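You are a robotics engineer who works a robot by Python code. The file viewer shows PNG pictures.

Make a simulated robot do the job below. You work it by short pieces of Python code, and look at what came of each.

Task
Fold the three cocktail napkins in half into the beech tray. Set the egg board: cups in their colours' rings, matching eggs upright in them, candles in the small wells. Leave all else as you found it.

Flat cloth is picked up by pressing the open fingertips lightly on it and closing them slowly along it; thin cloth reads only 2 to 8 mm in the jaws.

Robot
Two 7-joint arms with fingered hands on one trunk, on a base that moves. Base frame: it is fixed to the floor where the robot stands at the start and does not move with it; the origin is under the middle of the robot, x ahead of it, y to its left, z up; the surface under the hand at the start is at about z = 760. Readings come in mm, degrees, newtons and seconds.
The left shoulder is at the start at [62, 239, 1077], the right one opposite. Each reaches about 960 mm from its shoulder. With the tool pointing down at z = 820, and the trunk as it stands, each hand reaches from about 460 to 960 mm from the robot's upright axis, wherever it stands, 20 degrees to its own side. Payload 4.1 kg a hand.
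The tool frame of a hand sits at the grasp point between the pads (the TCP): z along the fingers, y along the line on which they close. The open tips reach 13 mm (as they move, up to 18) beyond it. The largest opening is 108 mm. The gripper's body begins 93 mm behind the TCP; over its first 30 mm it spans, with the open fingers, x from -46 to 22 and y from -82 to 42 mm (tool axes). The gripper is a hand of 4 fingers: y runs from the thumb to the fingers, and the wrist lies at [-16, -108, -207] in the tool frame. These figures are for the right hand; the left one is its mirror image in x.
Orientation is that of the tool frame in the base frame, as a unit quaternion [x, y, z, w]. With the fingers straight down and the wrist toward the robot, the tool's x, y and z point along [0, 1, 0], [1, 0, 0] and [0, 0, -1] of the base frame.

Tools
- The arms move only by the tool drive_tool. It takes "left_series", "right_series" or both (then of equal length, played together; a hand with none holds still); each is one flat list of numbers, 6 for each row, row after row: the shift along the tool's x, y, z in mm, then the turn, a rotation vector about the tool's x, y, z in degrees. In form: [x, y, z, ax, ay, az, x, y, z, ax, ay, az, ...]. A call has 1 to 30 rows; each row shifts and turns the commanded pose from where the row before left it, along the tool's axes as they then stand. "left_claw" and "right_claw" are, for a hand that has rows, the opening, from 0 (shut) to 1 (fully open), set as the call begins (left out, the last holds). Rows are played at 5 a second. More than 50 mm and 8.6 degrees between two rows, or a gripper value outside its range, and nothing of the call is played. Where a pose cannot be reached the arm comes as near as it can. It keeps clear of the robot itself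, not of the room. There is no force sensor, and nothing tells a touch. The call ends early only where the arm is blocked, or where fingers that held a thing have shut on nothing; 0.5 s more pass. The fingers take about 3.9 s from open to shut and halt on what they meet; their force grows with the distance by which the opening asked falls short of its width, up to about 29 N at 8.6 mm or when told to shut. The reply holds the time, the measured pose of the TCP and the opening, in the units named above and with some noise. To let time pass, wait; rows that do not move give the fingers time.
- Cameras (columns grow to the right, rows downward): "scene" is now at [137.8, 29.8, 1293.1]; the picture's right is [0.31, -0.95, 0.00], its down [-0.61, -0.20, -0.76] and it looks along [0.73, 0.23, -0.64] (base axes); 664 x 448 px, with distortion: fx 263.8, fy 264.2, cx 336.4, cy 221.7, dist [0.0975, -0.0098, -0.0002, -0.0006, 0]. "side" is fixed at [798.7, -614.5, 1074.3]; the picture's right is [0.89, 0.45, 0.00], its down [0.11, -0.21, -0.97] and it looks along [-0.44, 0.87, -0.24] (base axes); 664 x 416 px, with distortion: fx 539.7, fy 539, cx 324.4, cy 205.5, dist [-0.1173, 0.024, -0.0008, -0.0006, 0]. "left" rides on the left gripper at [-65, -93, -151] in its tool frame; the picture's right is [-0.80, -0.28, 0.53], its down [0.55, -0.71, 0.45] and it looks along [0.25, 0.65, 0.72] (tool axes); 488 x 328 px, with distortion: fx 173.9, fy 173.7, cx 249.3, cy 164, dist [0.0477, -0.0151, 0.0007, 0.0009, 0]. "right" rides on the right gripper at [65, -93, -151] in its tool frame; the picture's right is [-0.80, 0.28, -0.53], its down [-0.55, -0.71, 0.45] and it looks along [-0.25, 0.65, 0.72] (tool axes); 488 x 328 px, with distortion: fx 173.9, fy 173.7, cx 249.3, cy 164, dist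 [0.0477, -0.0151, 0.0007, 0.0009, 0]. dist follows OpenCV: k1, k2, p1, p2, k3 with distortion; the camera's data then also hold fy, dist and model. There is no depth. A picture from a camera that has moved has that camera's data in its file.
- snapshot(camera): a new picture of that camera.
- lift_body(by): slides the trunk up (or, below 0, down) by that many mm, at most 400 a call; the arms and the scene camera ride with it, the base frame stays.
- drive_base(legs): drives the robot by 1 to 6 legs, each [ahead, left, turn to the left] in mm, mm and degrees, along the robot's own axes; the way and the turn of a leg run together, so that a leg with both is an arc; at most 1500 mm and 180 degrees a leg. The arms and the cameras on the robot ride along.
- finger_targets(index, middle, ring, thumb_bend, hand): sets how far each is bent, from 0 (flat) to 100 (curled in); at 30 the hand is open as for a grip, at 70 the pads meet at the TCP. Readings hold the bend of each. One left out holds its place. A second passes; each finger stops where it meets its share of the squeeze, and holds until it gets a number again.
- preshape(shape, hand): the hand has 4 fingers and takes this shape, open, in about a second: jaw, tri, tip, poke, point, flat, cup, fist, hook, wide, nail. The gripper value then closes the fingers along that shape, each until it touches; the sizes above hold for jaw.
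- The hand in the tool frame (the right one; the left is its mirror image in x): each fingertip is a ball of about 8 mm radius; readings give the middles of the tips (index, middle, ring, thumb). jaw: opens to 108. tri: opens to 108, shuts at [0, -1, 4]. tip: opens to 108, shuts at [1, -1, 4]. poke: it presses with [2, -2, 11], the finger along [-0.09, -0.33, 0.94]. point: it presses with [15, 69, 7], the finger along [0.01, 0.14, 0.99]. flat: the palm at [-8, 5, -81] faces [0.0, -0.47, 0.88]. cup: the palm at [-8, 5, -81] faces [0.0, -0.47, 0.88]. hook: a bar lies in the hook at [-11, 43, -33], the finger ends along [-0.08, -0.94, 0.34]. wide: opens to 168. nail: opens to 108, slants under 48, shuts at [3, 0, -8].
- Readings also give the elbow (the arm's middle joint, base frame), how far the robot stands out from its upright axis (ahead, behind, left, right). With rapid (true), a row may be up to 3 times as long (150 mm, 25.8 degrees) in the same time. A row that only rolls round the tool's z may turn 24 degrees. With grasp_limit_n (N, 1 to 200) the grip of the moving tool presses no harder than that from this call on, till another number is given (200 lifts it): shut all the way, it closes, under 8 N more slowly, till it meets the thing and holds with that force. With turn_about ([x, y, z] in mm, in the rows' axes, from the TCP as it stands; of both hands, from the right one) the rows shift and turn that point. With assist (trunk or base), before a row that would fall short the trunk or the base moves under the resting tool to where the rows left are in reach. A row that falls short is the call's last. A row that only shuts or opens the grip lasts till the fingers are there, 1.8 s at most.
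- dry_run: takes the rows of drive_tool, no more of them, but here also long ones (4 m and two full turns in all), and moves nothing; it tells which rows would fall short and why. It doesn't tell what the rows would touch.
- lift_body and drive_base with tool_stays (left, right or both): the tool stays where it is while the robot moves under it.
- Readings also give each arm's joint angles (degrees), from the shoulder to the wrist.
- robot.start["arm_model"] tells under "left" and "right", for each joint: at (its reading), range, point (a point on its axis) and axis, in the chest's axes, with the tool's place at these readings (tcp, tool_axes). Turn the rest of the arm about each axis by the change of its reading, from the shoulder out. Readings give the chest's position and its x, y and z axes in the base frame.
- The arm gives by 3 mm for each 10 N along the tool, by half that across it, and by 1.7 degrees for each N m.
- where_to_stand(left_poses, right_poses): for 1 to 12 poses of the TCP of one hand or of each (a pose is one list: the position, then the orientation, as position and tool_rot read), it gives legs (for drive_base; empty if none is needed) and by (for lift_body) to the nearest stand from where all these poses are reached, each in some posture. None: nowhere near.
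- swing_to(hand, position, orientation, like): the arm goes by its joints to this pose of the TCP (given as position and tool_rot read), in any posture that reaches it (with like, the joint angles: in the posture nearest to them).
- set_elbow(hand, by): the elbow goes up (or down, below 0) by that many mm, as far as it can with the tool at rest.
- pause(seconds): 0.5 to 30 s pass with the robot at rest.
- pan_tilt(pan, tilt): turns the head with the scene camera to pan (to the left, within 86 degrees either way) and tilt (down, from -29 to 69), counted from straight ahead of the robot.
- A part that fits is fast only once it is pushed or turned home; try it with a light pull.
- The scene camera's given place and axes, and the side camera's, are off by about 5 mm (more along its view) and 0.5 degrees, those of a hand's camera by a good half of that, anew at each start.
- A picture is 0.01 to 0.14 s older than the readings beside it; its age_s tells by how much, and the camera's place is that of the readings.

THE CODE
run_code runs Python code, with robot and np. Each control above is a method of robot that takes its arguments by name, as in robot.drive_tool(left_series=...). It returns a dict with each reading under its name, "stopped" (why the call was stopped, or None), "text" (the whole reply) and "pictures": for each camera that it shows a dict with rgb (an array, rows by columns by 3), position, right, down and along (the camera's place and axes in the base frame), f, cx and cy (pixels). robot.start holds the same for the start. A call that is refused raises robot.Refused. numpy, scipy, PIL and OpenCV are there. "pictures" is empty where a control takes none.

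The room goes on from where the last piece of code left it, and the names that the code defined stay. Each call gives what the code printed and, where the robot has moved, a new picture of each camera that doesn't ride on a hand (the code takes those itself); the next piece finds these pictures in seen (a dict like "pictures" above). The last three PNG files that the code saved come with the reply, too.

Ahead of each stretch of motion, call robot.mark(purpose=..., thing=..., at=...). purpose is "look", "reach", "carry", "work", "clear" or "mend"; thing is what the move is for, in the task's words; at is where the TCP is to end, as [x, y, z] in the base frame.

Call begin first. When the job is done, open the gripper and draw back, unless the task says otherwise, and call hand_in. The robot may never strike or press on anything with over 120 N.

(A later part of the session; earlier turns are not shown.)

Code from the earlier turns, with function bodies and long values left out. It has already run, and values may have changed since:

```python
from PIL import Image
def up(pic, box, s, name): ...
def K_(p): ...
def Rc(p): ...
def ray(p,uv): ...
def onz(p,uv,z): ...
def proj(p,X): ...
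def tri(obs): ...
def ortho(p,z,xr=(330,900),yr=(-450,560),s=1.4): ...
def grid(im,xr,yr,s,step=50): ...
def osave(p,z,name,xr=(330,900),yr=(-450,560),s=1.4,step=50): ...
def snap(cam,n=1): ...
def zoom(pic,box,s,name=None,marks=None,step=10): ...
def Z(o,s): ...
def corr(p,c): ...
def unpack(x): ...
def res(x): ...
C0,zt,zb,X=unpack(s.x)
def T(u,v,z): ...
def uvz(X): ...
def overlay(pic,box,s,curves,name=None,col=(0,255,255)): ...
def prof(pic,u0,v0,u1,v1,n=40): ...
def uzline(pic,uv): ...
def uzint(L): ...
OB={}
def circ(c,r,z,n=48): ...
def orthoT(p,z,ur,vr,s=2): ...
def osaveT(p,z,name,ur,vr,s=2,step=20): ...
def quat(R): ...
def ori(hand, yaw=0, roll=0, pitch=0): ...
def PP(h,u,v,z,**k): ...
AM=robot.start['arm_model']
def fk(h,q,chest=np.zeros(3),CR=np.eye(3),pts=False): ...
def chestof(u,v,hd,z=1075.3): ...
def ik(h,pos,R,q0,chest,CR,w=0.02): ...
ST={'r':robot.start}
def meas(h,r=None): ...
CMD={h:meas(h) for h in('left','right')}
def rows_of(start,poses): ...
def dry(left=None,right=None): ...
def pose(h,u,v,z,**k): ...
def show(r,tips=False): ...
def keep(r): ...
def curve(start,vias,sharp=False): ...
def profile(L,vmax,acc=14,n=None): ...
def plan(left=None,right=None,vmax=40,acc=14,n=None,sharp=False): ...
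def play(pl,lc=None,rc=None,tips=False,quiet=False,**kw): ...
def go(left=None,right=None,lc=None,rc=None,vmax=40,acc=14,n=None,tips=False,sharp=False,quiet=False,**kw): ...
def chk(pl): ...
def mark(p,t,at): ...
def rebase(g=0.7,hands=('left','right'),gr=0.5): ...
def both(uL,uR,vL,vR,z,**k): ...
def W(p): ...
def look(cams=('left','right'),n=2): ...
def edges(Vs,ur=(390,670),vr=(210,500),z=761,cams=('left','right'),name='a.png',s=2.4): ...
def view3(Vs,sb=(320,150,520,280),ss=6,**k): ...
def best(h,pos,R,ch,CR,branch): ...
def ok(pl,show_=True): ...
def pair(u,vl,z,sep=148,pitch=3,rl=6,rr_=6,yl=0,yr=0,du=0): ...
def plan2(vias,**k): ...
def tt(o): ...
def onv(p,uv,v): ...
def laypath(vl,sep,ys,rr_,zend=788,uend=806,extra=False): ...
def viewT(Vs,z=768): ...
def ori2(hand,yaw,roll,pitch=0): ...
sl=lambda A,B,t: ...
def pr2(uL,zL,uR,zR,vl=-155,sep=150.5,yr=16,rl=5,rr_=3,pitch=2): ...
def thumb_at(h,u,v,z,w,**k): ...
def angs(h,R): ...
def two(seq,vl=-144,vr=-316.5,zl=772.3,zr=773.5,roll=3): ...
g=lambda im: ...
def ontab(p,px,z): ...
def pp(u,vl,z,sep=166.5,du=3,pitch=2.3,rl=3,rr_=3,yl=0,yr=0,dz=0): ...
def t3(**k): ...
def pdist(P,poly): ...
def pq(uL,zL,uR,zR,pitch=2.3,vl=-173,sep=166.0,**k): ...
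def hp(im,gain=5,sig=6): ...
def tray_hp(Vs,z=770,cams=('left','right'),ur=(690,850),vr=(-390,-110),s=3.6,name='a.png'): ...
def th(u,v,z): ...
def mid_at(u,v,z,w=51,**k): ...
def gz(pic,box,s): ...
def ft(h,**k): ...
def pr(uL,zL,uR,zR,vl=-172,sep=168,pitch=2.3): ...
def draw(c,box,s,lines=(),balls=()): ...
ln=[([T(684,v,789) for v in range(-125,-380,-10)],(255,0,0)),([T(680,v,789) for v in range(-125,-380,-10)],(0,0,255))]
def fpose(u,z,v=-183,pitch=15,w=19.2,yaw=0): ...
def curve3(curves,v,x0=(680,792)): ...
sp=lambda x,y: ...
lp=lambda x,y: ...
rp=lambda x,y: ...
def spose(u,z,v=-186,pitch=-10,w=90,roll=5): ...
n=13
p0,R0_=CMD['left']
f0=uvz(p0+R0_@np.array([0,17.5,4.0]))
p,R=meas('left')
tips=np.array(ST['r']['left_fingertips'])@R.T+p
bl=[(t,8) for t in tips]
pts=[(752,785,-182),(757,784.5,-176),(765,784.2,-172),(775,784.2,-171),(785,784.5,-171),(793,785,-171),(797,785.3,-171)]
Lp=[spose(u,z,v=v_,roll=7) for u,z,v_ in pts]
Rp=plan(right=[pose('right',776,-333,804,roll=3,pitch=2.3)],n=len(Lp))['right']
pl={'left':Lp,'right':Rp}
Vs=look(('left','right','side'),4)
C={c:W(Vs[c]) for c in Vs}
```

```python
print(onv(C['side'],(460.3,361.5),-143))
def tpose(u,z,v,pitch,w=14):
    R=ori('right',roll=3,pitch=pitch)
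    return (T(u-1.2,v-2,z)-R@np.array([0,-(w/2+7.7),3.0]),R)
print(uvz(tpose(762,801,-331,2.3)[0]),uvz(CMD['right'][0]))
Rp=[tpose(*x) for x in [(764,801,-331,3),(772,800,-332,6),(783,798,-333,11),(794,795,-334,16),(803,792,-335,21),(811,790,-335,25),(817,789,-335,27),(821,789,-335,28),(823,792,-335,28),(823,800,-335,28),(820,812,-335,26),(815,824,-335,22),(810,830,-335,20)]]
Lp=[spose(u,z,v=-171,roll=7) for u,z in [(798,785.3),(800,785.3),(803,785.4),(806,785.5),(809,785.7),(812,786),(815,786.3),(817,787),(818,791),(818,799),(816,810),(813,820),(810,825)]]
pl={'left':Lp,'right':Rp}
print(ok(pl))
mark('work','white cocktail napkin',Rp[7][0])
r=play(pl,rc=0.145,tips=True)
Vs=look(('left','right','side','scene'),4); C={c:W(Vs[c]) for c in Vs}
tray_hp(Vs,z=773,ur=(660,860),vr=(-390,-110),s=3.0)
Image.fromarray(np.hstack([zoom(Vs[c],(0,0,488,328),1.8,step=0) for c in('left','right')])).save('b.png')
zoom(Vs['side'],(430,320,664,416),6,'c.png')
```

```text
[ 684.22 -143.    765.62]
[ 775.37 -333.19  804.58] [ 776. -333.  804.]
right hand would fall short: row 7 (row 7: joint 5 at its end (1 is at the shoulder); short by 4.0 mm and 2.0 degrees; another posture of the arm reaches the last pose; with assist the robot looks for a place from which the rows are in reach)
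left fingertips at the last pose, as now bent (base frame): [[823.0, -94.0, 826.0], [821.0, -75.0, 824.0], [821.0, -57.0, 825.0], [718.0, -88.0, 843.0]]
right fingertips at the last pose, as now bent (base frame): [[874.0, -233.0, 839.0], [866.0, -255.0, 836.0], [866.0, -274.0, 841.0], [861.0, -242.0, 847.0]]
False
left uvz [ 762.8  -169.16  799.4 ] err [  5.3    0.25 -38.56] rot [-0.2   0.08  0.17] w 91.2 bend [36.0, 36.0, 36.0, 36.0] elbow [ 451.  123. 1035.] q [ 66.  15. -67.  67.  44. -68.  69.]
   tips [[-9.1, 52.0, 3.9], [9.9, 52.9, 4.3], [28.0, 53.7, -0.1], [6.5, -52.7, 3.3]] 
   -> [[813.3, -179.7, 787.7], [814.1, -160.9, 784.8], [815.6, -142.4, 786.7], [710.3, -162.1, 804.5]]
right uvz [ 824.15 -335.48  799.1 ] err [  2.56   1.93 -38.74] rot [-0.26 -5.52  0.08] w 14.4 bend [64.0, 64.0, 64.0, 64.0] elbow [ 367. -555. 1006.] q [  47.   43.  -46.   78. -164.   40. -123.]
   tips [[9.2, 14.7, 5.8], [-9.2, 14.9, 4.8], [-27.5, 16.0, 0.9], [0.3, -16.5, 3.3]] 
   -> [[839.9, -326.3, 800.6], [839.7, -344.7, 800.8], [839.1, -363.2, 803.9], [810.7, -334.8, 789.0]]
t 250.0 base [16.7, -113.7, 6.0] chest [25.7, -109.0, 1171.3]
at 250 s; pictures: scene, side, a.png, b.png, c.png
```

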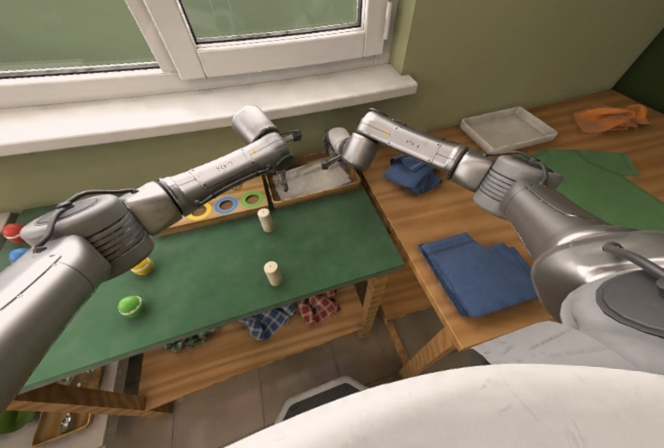

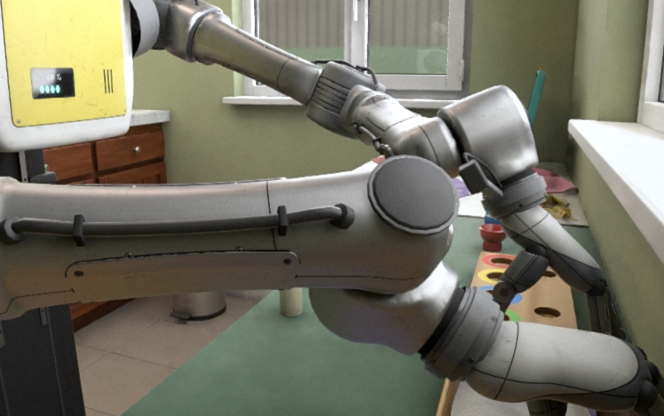

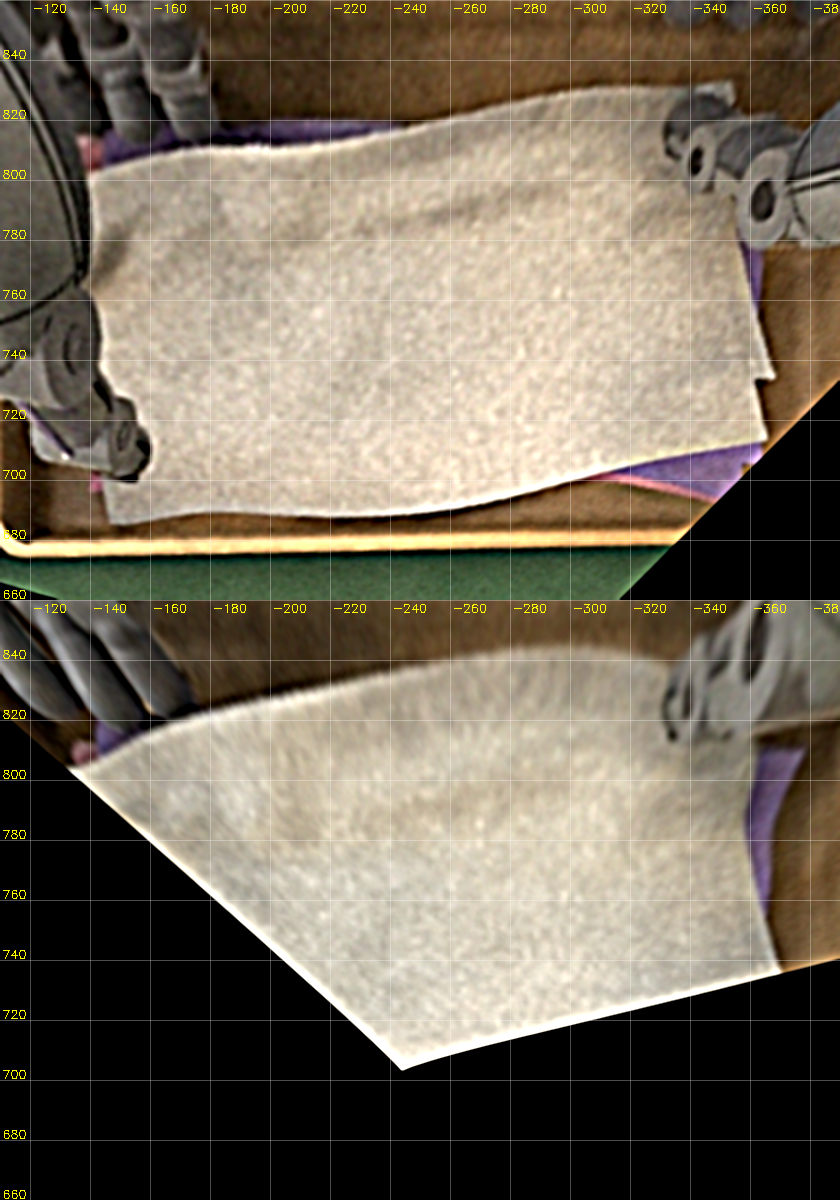

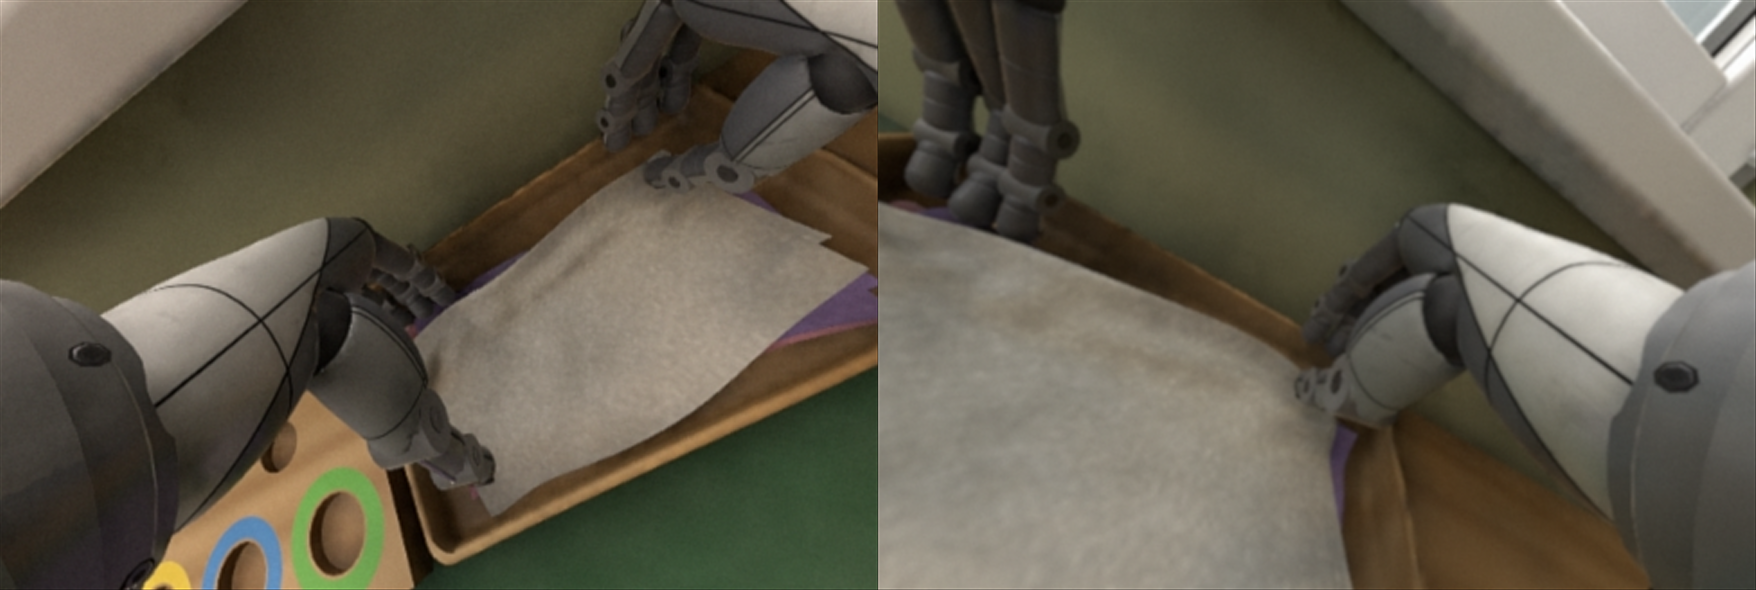

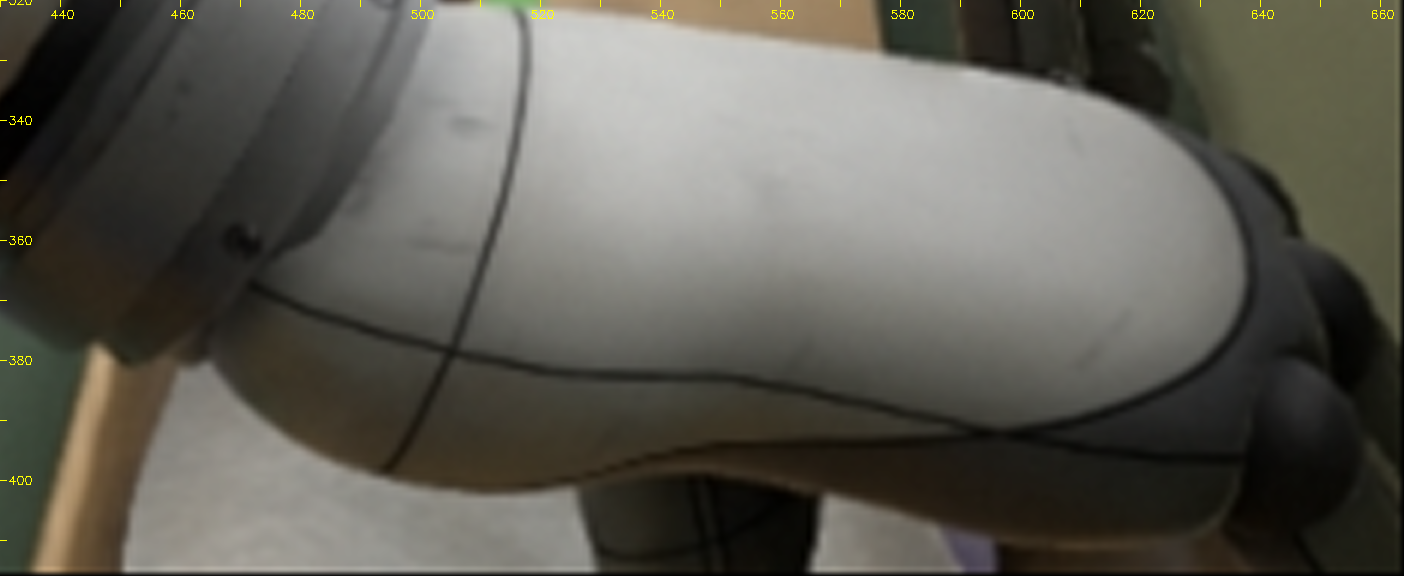

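```python
for h in('left','right'): CMD[h]=meas(h)
print({h:AM[h]['range'] for h in AM})
print({k:uvz(v).round(1) for k,v in OB.items()}); print({k:uvz(v).round(1) for k,v in X.items()})
```

```text
{'left': [[-66.0, 170.0], [-23.0, 147.0], [-147.0, 147.0], [2.0, 144.0], [-164.0, 164.0], [-115.0, 115.0], [-172.0, 172.0]], 'right': [[-66.0, 170.0], [-23.0, 147.0], [-147.0, 147.0], [2.0, 144.0], [-164.0, 164.0], [-115.0, 115.0], [-172.0, 172.0]]}
{'eg': array([478.1, 215.2, 784.6]), 'ey': array([578.8, 209.6, 784.9]), 'eb': array([680.9, 445.9, 785.1]), 'er': array([767.6, 484.2, 785.2]), 'cr': array([687.5, 299.7, 801.8]), 'cb': array([772. , 252.7, 801. ]), 'cg': array([765.8, 337.6, 801.3]), 'cy': array([743.9, 412.8, 801.4]), 'kF': array([614.6, -86.6, 829.1]), 'kN': array([450.5, -79. , 829.3])}
{'bFL': array([811. , 196.6, 787.3]), 'bFR': array([ 809.9, -100.3,  787.4]), 'bNL': array([674.5, 196.6, 787.3]), 'bNR': array([674.4, -99. , 787.4]), 'cF': array([614.7, -87.1, 833.4]), 'cN': array([450.8, -79.5, 833.4]), 'hL': array([776.4, 121. , 787.4]), 'hR': array([776.5, -23.4, 787.3]), 'hb': array([712.2,  12.5, 787.4]), 'hg': array([712.4, -59.7, 787.3]), 'hr': array([712.3, 157. , 787.4]), 'hy': array([712.2,  84.7, 787.4]), 'pFL': array([651.1, 463.6, 760.9]), 'pFR': array([646.8, 235.5, 761. ]), 'pNL': array([420.7, 469.5, 760.9]), 'pNR': array([416.4, 241.8, 760.8]), 'uFL': array([ 651.7, -117. ,  760.8]), 'uFR': array([ 647.2, -346. ,  760.9]), 'uNL': array([ 421. , -110.8,  760.8]), 'uNR': array([ 416. , -338.7,  761.1]), 'wFL': array([652.8, 174.1, 760.9]), 'wFR': array([647.2, -55.5, 760.8]), 'wNL': array([420.5, 179.6, 760.9]), 'wNR': array([415.8, -49.4, 760.9])}
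at 250 s; pictures: none, as the robot has not moved
```

```python
Lpts={'cg':(766,338,801),'cb':(772,253,801),'cy':(744,413,801),'cr':(687,300,801),'hg':(712,-60,817),'hr':(712,157,817),'eg':(478,215,792),'ey':(579,210,792),'eb':(681,446,792),'er':(768,484,792)}
Rpts={'kF':(615,-87,818),'kN':(450,-79,818),'hL':(776,121,833),'hR':(776,-23,833),'eg':(478,215,792),'ey':(579,210,792),'hy':(712,85,835),'hg':(712,-60,835)}
qL=np.array(ST['r']['left_joint angles']); qR=np.array([60,48,-61,72,-128,50,-136.])
for bv in(-115,20,120):
    ch,CR=chestof(5,bv,6,1171.5); print('base v',bv)
    for h,PT,br in(('left',Lpts,0),('right',Rpts,1)):
        for k,p in PT.items():
            P_,R_=pose(h,*p,pitch=1)
            q,e,m=best(h,P_,R_,ch,CR,br); pts_=fk(h,q,ch,CR,pts=True)[2]
            print('  ',h,k,q.round(0),'err %.1f margin %.0f'%(e,m),'elbow',uvz(pts_[3]).round(0))
```

```text
base v -115
   left cg [ 45.  59. -53.  78.  53. -45.  35.] err 0.0 margin 66 elbow [ 319.  406. 1056.]
   left cb [ 48.  55. -58.  83.  45. -49.  47.] err 0.0 margin 61 elbow [ 341.  384. 1051.]
   left cy [ 40.  62. -46.  74.  60. -44.  22.] err 0.0 margin 70 elbow [ 293.  425. 1056.]
   left cr [ 37.  67. -54.  99.  41. -48.  52.] err 0.0 margin 45 elbow [ 264.  446. 1066.]
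   left hg [ 65.  35. -81.  96.  32. -70.  86.] err 0.0 margin 45 elbow [ 436.  252. 1067.]
   left hr [ 50.  57. -66. 102.  35. -59.  68.] err 0.0 margin 42 elbow [ 341.  391. 1065.]
   left eg [ 37.  84. -83. 135.   6. -55.  96.] err 0.0 margin 9 elbow [ 200.  489. 1141.]
   left ey [ 31.  70. -61. 122.  23. -58.  75.] err 0.0 margin 22 elbow [ 231.  462. 1065.]
   left eb [ 31.  70. -44.  84.  61. -40.  25.] err 0.0 margin 60 elbow [ 234.  462. 1069.]
   left er [ 46.  55. -40.  50.  73. -44.  -4.] err 0.0 margin 48 elbow [ 335.  391. 1053.]
   right kF [  94.   26. -103.   92. -127.   62.  -77.] err 0.0 margin 37 elbow [ 479. -370. 1221.]
   right kN [ 102.   17. -108.  116. -130.   76.  -46.] err 0.0 margin 28 elbow [ 473. -295. 1253.]
   right hL [  86.  -16.  -33.    7. -163.   49. -132.] err 17.1 margin 1 elbow [ 408. -132. 1130.]
   right hR [  90.   11.  -97.   44. -110.   50. -115.] err 0.0 margin 34 elbow [ 474. -279. 1166.]
   right eg [  95.  -19.  -93.   54. -123.   75.  -78.] err 0.0 margin 4 elbow [ 386. -100. 1143.]
   right ey [  92.  -20.  -91.   35. -122.   65.  -95.] err 0.0 margin 3 elbow [ 384. -102. 1125.]
   right hy [  93.   -1.  -96.   41. -112.   57. -106.] err 0.0 margin 22 elbow [ 450. -200. 1165.]
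   right hg [  93.   21. -100.   69. -118.   55.  -97.] err 0.0 margin 44 elbow [ 481. -339. 1204.]
base v 20
   left cg [ 50.  53. -61.  87.  40. -53.  55.] err 0.0 margin 57 elbow [ 351.  507. 1048.]
   left cb [ 54.  46. -66.  87.  36. -57.  63.] err 0.0 margin 57 elbow [ 384.  466. 1044.]
   left cy [ 43.  58. -54.  88.  44. -50.  46.] err 0.0 margin 56 elbow [ 312.  542. 1047.]
   left cr [ 46.  59. -66. 105.  31. -58.  70.] err 0.0 margin 39 elbow [ 321.  539. 1056.]
   left hg [ 72.  18. -85.  82.  36. -72.  91.] err 0.0 margin 41 elbow [ 463.  265. 1073.]
   left hr [ 60.  45. -76. 100.  32. -67.  81.] err 0.0 margin 44 elbow [ 404.  449. 1065.]
   left eg [ 24.  53. -61. 138.   7. -87.  78.] err 0.0 margin 6 elbow [229. 538. 954.]
   left ey [ 45.  56. -75. 124.  19. -74.  87.] err 0.0 margin 20 elbow [ 321.  530. 1038.]
   left eb [ 35.  67. -54.  98.  41. -46.  52.] err 0.0 margin 46 elbow [ 257.  584. 1064.]
   left er [ 44.  58. -52.  75.  54. -44.  32.] err 0.0 margin 69 elbow [ 319.  538. 1050.]
   right kF [  84.   47.  -97.  104. -135.   61.  -86.] err 0.0 margin 29 elbow [ 443. -379. 1201.]
   right kN [  91.   40. -108.  132. -143.   80.  -55.] err 0.0 margin 12 elbow [ 461. -330. 1226.]
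   right hL [  90.    9.  -97.   42. -109.   51. -115.] err 0.0 margin 32 elbow [ 472. -135. 1163.]
   right hR [  88.   30.  -98.   62. -114.   47. -112.] err 0.0 margin 49 elbow [ 477. -269. 1189.]
   right eg [ 100.   -2. -103.   85. -122.   73.  -60.] err 0.0 margin 21 elbow [ 445.  -51. 1202.]
   right ey [  96.    2. -102.   71. -121.   65.  -76.] err 0.0 margin 25 elbow [ 457.  -80. 1185.]
   right hy [  93.   20. -100.   67. -117.   55.  -97.] err 0.0 margin 43 elbow [ 480. -195. 1203.]
   right hg [  88.   39.  -98.   82. -123.   52. -100.] err 0.0 margin 41 elbow [ 463. -328. 1209.]
base v 120
   left cg [ 54.  45. -67.  88.  35. -59.  65.] err 0.0 margin 56 elbow [ 386.  562. 1043.]
   left cb [ 59.  37. -71.  85.  33. -62.  71.] err 0.0 margin 53 elbow [ 418.  507. 1042.]
   left cy [ 48.  53. -62.  93.  36. -56.  60.] err 0.0 margin 51 elbow [ 345.  611. 1043.]
   left cr [ 54.  50. -74. 105.  28. -66.  79.] err 0.0 margin 39 elbow [ 372.  586. 1052.]
   left hg [ 79.   3. -88.  65.  42. -69.  92.] err 0.0 margin 26 elbow [ 454.  259. 1086.]
   left hr [ 66.  33. -81.  95.  33. -71.  87.] err 0.0 margin 44 elbow [ 442.  472. 1068.]
   left eg [ 49.  45. -88. 135.  11. -93. 102.] err 0.0 margin 9 elbow [ 359.  570. 1005.]
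   left ey [ 57.  45. -86. 120.  21. -80.  98.] err 0.0 margin 24 elbow [ 392.  555. 1045.]
   left eb [ 41.  62. -62. 104.  33. -55.  65.] err 0.0 margin 40 elbow [ 295.  657. 1053.]
   left er [ 47.  54. -58.  83.  43. -49.  48.] err 0.0 margin 61 elbow [ 338.  618. 1044.]
   right kF [  74.   61.  -88.  107. -136.   57.  -99.] err 0.0 margin 28 elbow [ 381. -372. 1180.]
   right kN [  59.   66.  -78.  138. -149.   79.  -87.] err 0.0 margin 6 elbow [ 334. -412. 1132.]
   right hL [  89.   24.  -98.   58. -113.   48. -112.] err 0.0 margin 47 elbow [ 480. -130. 1184.]
   right hR [  85.   41.  -97.   68. -114.   43. -118.] err 0.0 margin 50 elbow [ 457. -248. 1192.]
   right eg [ 100.   10. -108.  102. -127.   72.  -52.] err 0.0 margin 33 elbow [ 468.  -19. 1227.]
   right ey [  95.   15. -105.   89. -127.   64.  -70.] err 0.0 margin 37 elbow [ 477.  -64. 1207.]
   right hy [  90.   33.  -99.   79. -122.   53.  -98.] err 0.0 margin 42 elbow [ 473. -188. 1209.]
   right hg [  83.   52.  -95.   86. -124.   48. -108.] err 0.0 margin 40 elbow [ 427. -309. 1204.]
at 250 s; pictures: none, as the robot has not moved
```

```python
Lv=[pose('left',752,-168,832,roll=6,pitch=-7),pose('left',725,-125,878,roll=3,pitch=-2),pose('left',715,60,895,pitch=1),pose('left',728,270,885,pitch=1),pose('left',745,333,862,pitch=1)]
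Rv=[pose('right',818,-336,822,roll=3,pitch=21),pose('right',770,-338,860,roll=2,pitch=12),pose('right',680,-340,905,pitch=4),pose('right',610,-340,920,pitch=1)]
pl=plan(Lv,None,vmax=42,acc=9); n=len(pl['left'])
pr_=plan(None,Rv,n=n-3,acc=7,vmax=30)['right']; pl['right']=pr_+[pr_[-1]]*3
print(n,ok(pl))
if ok(pl):
    mark('reach','green cup',T(745,333,862))
    r=play(pl,tips=True)
    r=keep(robot.preshape(shape='tri',hand='left')); show(r,True)
    Vs=look(('left','right','side','scene'),4); C={c:W(Vs[c]) for c in Vs}
    Image.fromarray(np.hstack([zoom(Vs[c],(0,0,488,328),1.8,step=0) for c in('left','right')])).save('b.png')
    tray_hp(Vs,z=773,cams=('right','side'),ur=(660,860),vr=(-400,-100),s=3.0)
    zoom(Vs['scene'],(250,135,380,220),10,'c.png')
```

```text
18 True
left uvz [745.9  333.06 862.8 ] err [0.9  0.06 0.8 ] rot [ 0.1  -0.14 -0.08] w 91.2 bend [36.0, 36.0, 36.0, 36.0] elbow [ 301.  442. 1104.] q [ 48.  68. -56.  91.  54. -49.  42.]
   tips [[-9.1, 52.0, 3.9], [9.9, 52.9, 4.3], [28.0, 53.7, -0.1], [6.5, -52.7, 3.3]] 
   -> [[798.0, 323.9, 859.9], [798.9, 342.9, 859.6], [799.6, 361.0, 864.0], [693.3, 339.6, 858.5]]
right uvz [ 609.76 -339.4   919.7 ] err [-0.24  0.6  -0.3 ] rot [-0.23 -0.29 -0.41] w 14.4 bend [64.0, 64.0, 64.0, 64.0] elbow [ 329. -645. 1120.] q [  54.   65.  -47.  114. -129.   77. -121.]
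   tips [[9.2, 14.7, 5.8], [-9.2, 14.9, 4.8], [-27.5, 16.0, 0.9], [0.3, -16.5, 3.3]] 
   -> [[624.7, -330.3, 914.2], [624.7, -348.7, 915.3], [625.6, -367.0, 919.3], [593.3, -339.0, 916.0]]
t 254.8 base [16.7, -113.7, 6.0] chest [24.4, -107.5, 1171.1]
left uvz [745.77 332.77 862.5 ] err [ 0.77 -0.23  0.5 ] rot [ 0.1  -0.14 -0.08] w 108.0 bend [30.0, 30.0, 92.0, 29.0] elbow [ 301.  442. 1104.] q [ 48.  68. -56.  91.  54. -49.  42.]
   tips [[-10.6, 61.8, 4.0], [9.1, 60.8, 3.7], [27.0, -7.5, -55.2], [8.1, -62.8, 2.9]] 
   -> [[807.6, 322.1, 859.7], [806.6, 341.8, 860.0], [737.2, 359.7, 917.6], [683.1, 341.0, 858.4]]
right uvz [ 609.86 -339.41  919.8 ] err [-0.14  0.59 -0.2 ] rot [-0.23 -0.29 -0.41] w 14.4 bend [64.0, 64.0, 64.0, 64.0] elbow [ 329. -645. 1120.] q [  54.   65.  -47.  114. -129.   77. -121.]
   tips [[9.2, 14.7, 5.8], [-9.2, 14.9, 4.8], [-27.5, 16.0, 0.9], [0.3, -16.5, 3.3]] 
   -> [[624.8, -330.3, 914.3], [624.8, -348.7, 915.4], [625.7, -367.0, 919.4], [593.4, -339.0, 916.1]]
t 255.7 base [16.7, -113.7, 6.0] chest [24.4, -107.3, 1171.1]
at 256 s; pictures: scene, side, b.png, a.png, c.png
```

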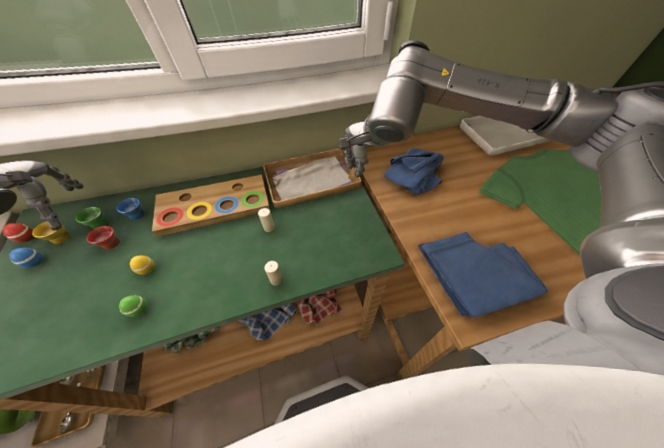

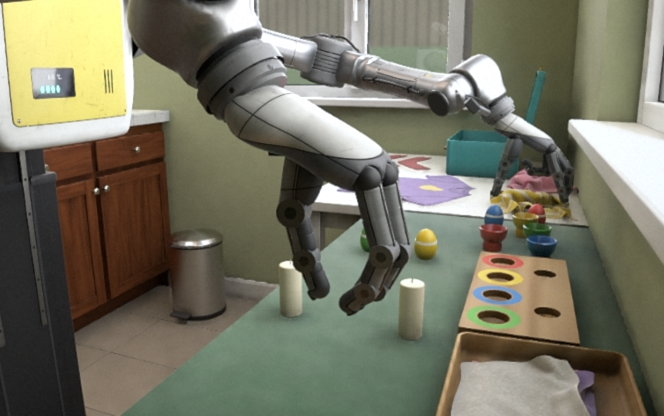

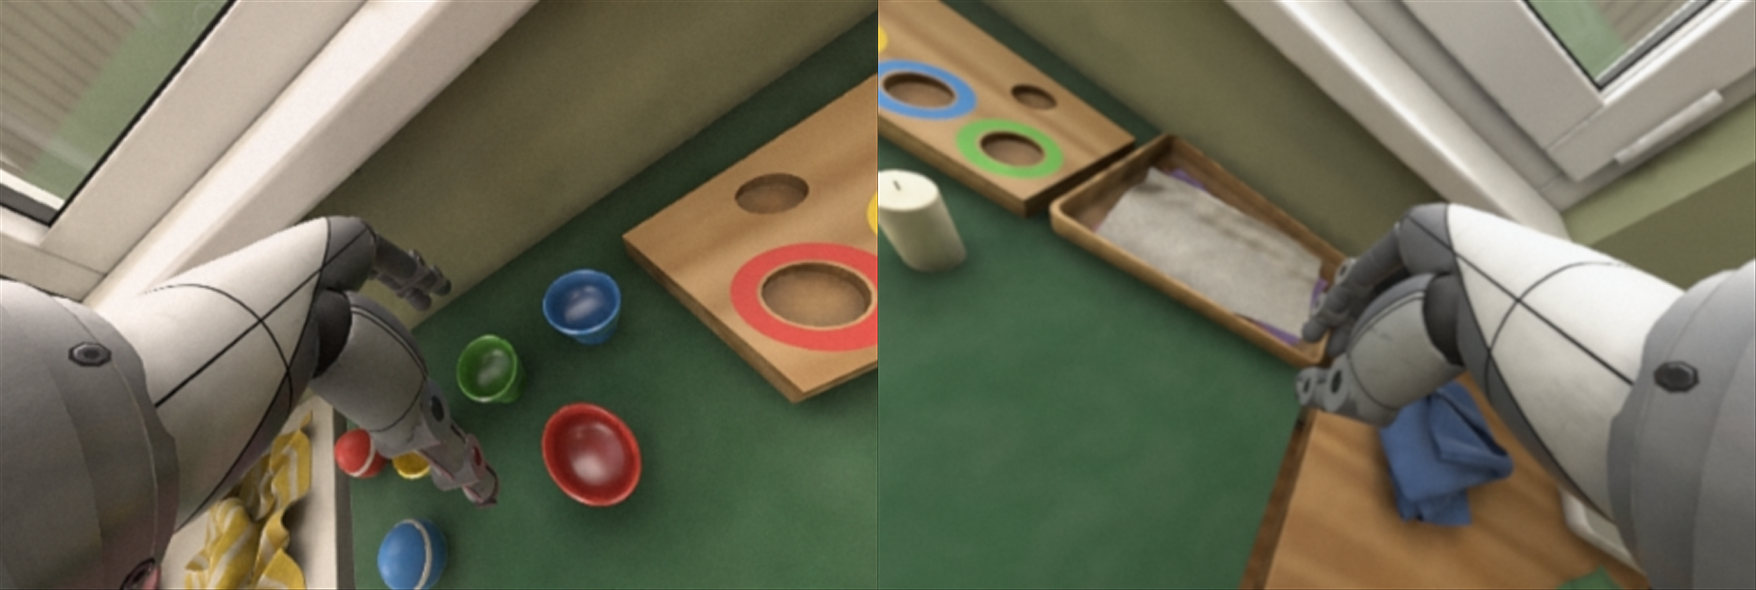

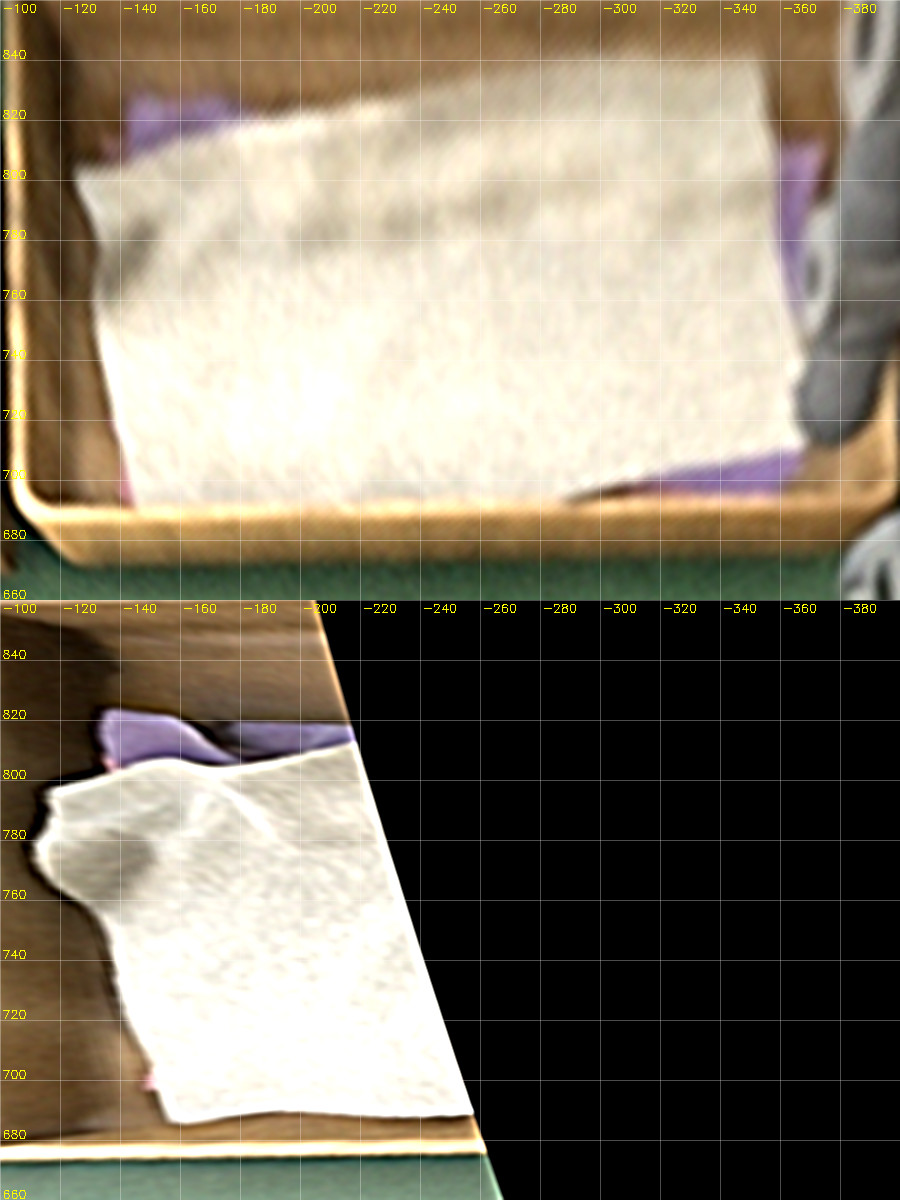

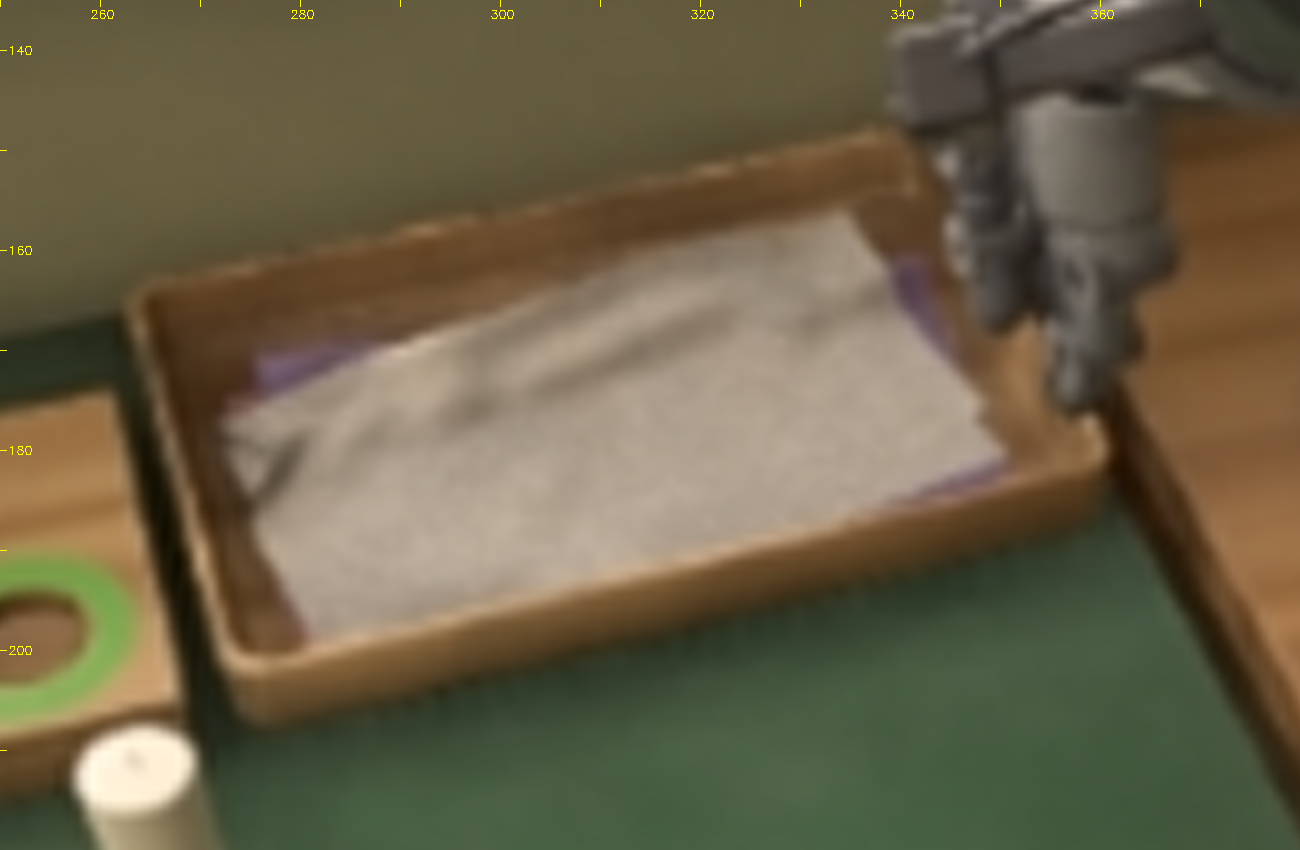

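```python
Vsd=snap('side',10); Vr=snap('right',8); Vl=snap('left',6)
Image.fromarray(hp(zoom(Vsd,(445,335,625,416),8.5))).save('c.png')
Image.fromarray(hp(zoom(Vr,(100,70,260,200),8))).save('b.png')
Cl=W(Vl)
cs=[]
for k in('cr','cb','cg','cy'):
    o=uvz(OB[k]); cs+=[np.array([T(o[0]+rad*np.cos(t),o[1]+rad*np.sin(t),z) for t in np.linspace(0,2*np.pi,60)]) for rad,z in((25.5,801.5),(17.2,760))]
o=uvz(X['hr']); cs+=[np.array([T(o[0]+19*np.cos(t),o[1]+19*np.sin(t),787.35) for t in np.linspace(0,2*np.pi,60)])]
o=uvz(X['hL']); cs+=[np.array([T(o[0]+16*np.cos(t),o[1]+16*np.sin(t),787.35) for t in np.linspace(0,2*np.pi,60)])]
overlay(Cl,(240,80,488,290),5.5,cs,'a.png')
```

```text
at 256 s; pictures: c.png, b.png, a.png
```

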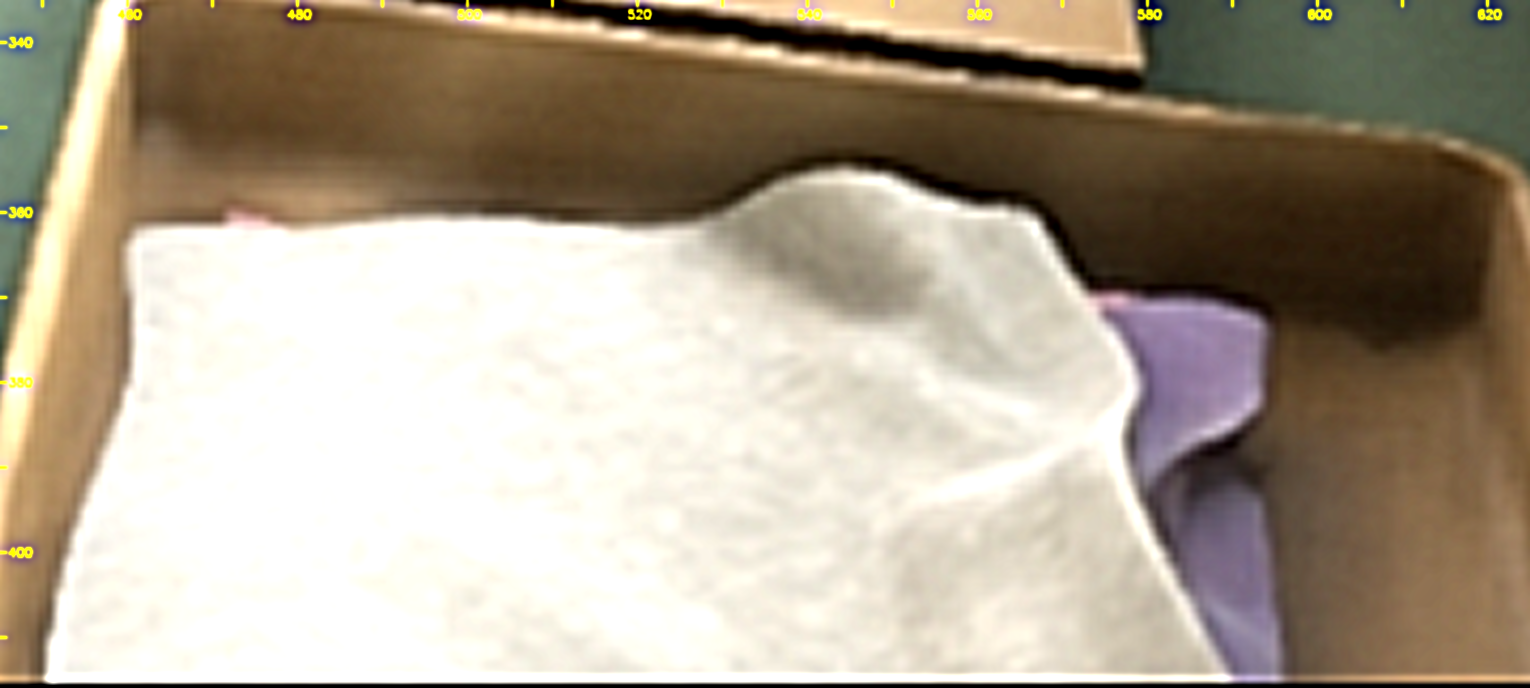

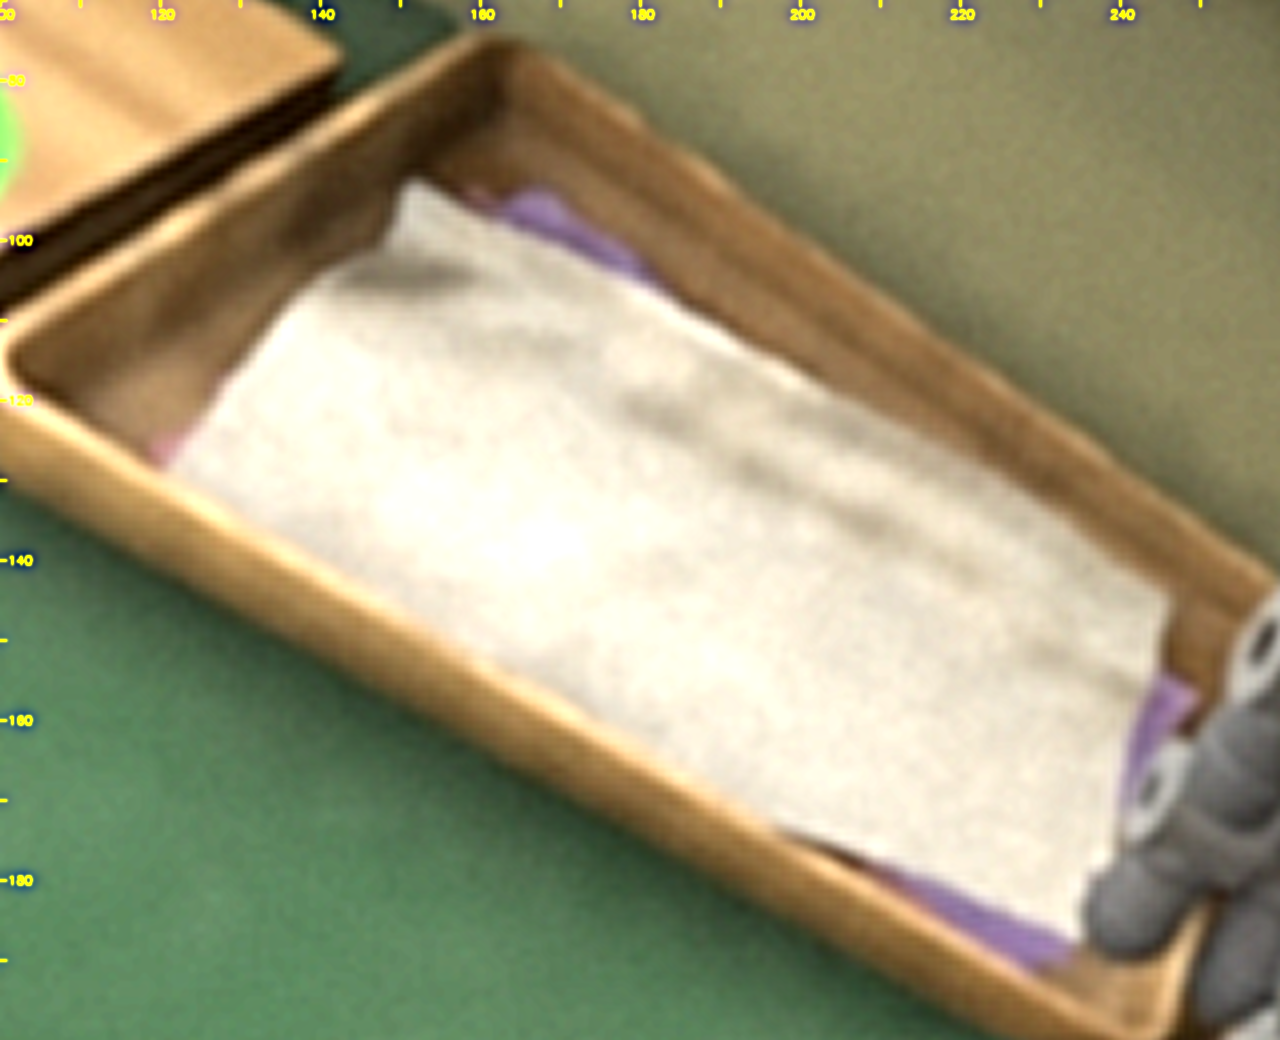

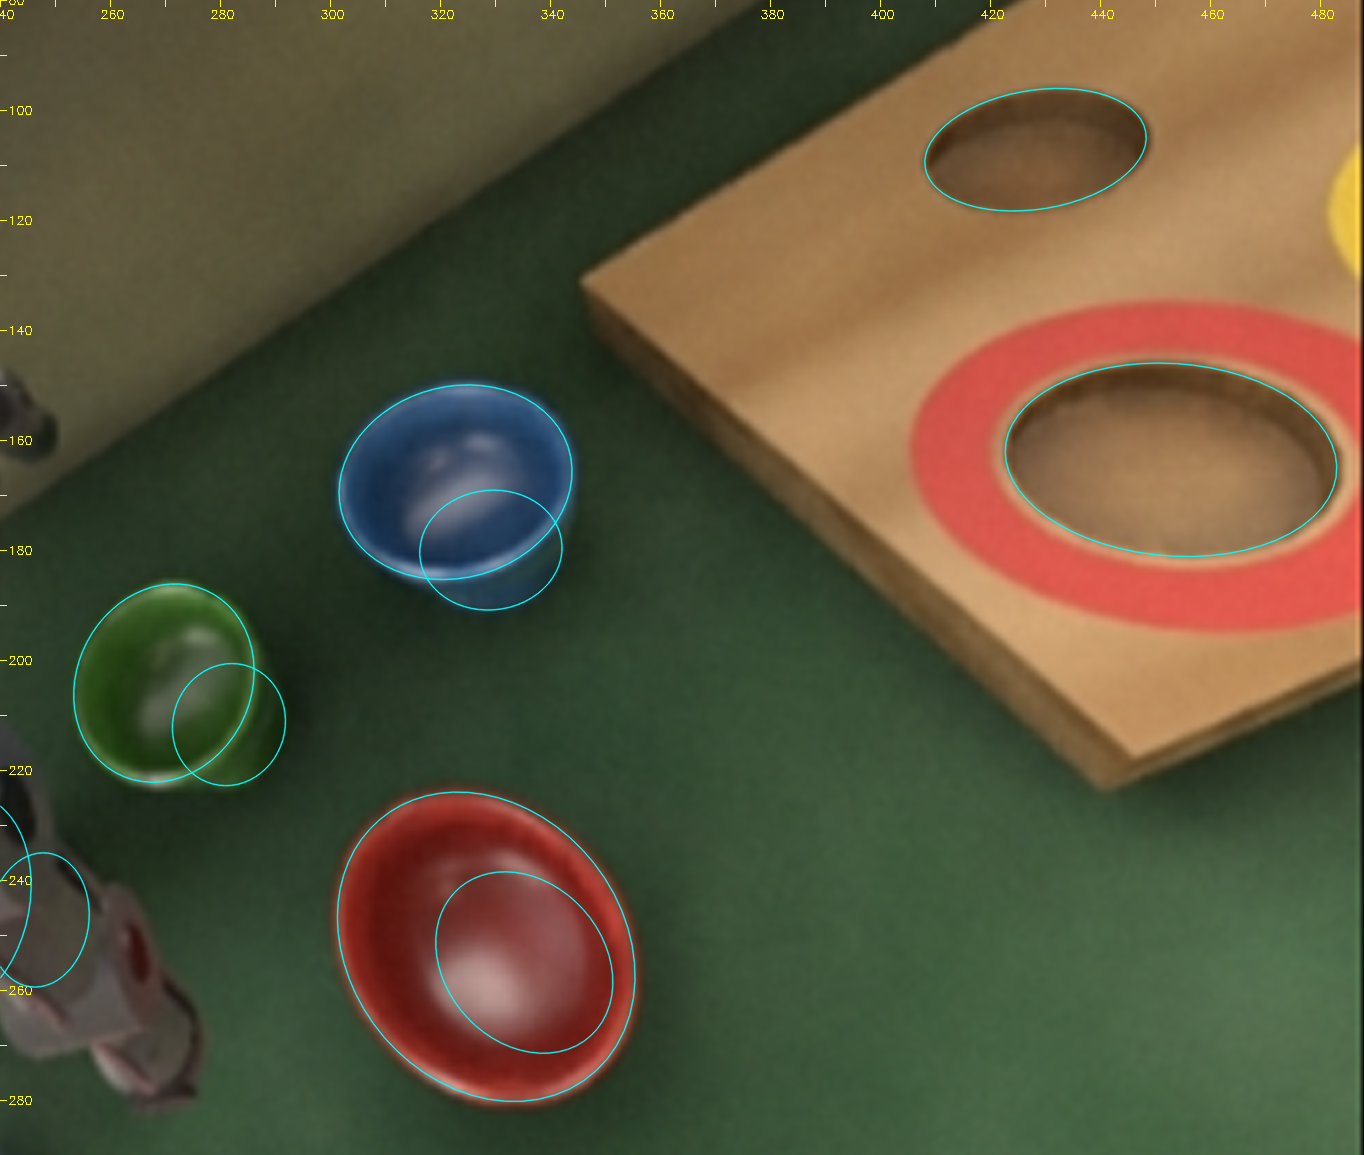

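```python
def hold(h,n): return [CMD[h]]*n
def cerr(h):
    p,R=meas(h); return uvz(p)-uvz(CMD[h][0])
def cupgrip(k,z=799.7):
    o=uvz(OB[k]); return np.array([o[0]-0.5,o[1]-1.0,z])
PIT=0.8
tgt=cupgrip('cg')-np.array([0.8,-0.1,0.5])
mark('reach','green cup',T(*tgt))
pl=plan([pose('left',757,335.5,838,pitch=PIT),pose('left',tgt[0]-0.5,tgt[1],815,pitch=PIT),pose('left',*tgt,pitch=PIT)],n=9,acc=3,vmax=11)
print(ok(pl))
r=play(pl,lc=68/108,grasp_limit_n=8,tips=True)
r=play({'left':hold('left',1)},lc=0,tips=True)
def handview(h,objs,box,s,name='a.png',n=4):
    V=W(snap(h,n)); overlay(V,box,s,objs,name); return V
def ring3(c,rad,z): return np.array([T(c[0]+rad*np.cos(t),c[1]+rad*np.sin(t),z) for t in np.linspace(0,2*np.pi,60)])
o=uvz(OB['cg'])
Vl=handview('left',[ring3(o,26,801.5),ring3(o,17.2,760)],(200,130,340,260),8)
```

```text
True
left uvz [765.64 336.21 799.9 ] err [ 1.14 -0.46  0.7 ] rot [ 0.04 -0.09 -0.16] w 69.2 bend [45.0, 45.0, 95.0, 44.0] elbow [ 320.  420. 1072.] q [ 47.  61. -59.  81.  53. -43.  40.]
   tips [[-8.5, 42.0, 4.1], [9.8, 42.2, 4.6], [26.1, -7.0, -60.7], [4.4, -41.9, 3.0]] 
   -> [[807.7, 327.6, 796.5], [807.9, 345.9, 796.0], [757.8, 362.3, 860.5], [723.8, 340.7, 796.2]]
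right uvz [ 609.86 -339.41  919.8 ] err [-0.14  0.59 -0.2 ] rot [-0.23 -0.29 -0.41] w 14.4 bend [64.0, 64.0, 64.0, 64.0] elbow [ 329. -645. 1119.] q [  54.   65.  -47.  114. -129.   77. -121.]
   tips [[9.2, 14.7, 5.8], [-9.2, 14.9, 4.8], [-27.5, 16.0, 0.9], [0.3, -16.5, 3.3]] 
   -> [[624.8, -330.3, 914.3], [624.8, -348.7, 915.4], [625.7, -367.0, 919.4], [593.4, -339.0, 916.1]]
t 257.8 base [16.7, -113.7, 6.0] chest [24.5, -107.3, 1170.4]
left uvz [765.64 336.21 799.8 ] err [ 1.14 -0.46  0.6 ] rot [ 0.03 -0.09 -0.08] w 42.8 bend [54.0, 55.0, 98.0, 53.0] elbow [ 320.  420. 1072.] q [ 47.  61. -59.  81.  53. -43.  40.]
   tips [[-8.8, 29.2, 4.9], [9.7, 27.1, 4.1], [26.5, -7.5, -65.2], [3.0, -30.2, 2.2]] 
   -> [[794.9, 327.4, 795.4], [792.8, 345.9, 796.1], [757.2, 362.7, 864.9], [735.5, 339.3, 797.1]]
right uvz [ 609.86 -339.41  919.8 ] err [-0.14  0.59 -0.2 ] rot [-0.23 -0.29 -0.41] w 14.4 bend [64.0, 64.0, 64.0, 64.0] elbow [ 329. -645. 1119.] q [  54.   65.  -47.  114. -129.   77. -122.]
   tips [[9.2, 14.7, 5.8], [-9.2, 14.9, 4.8], [-27.5, 16.0, 0.9], [0.3, -16.5, 3.3]] 
   -> [[624.8, -330.3, 914.3], [624.8, -348.7, 915.4], [625.7, -367.0, 919.4], [593.4, -339.0, 916.1]]
t 259.7 base [16.7, -113.7, 6.0] chest [24.5, -107.4, 1170.4]
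at 260 s; pictures: scene, side, a.png
```

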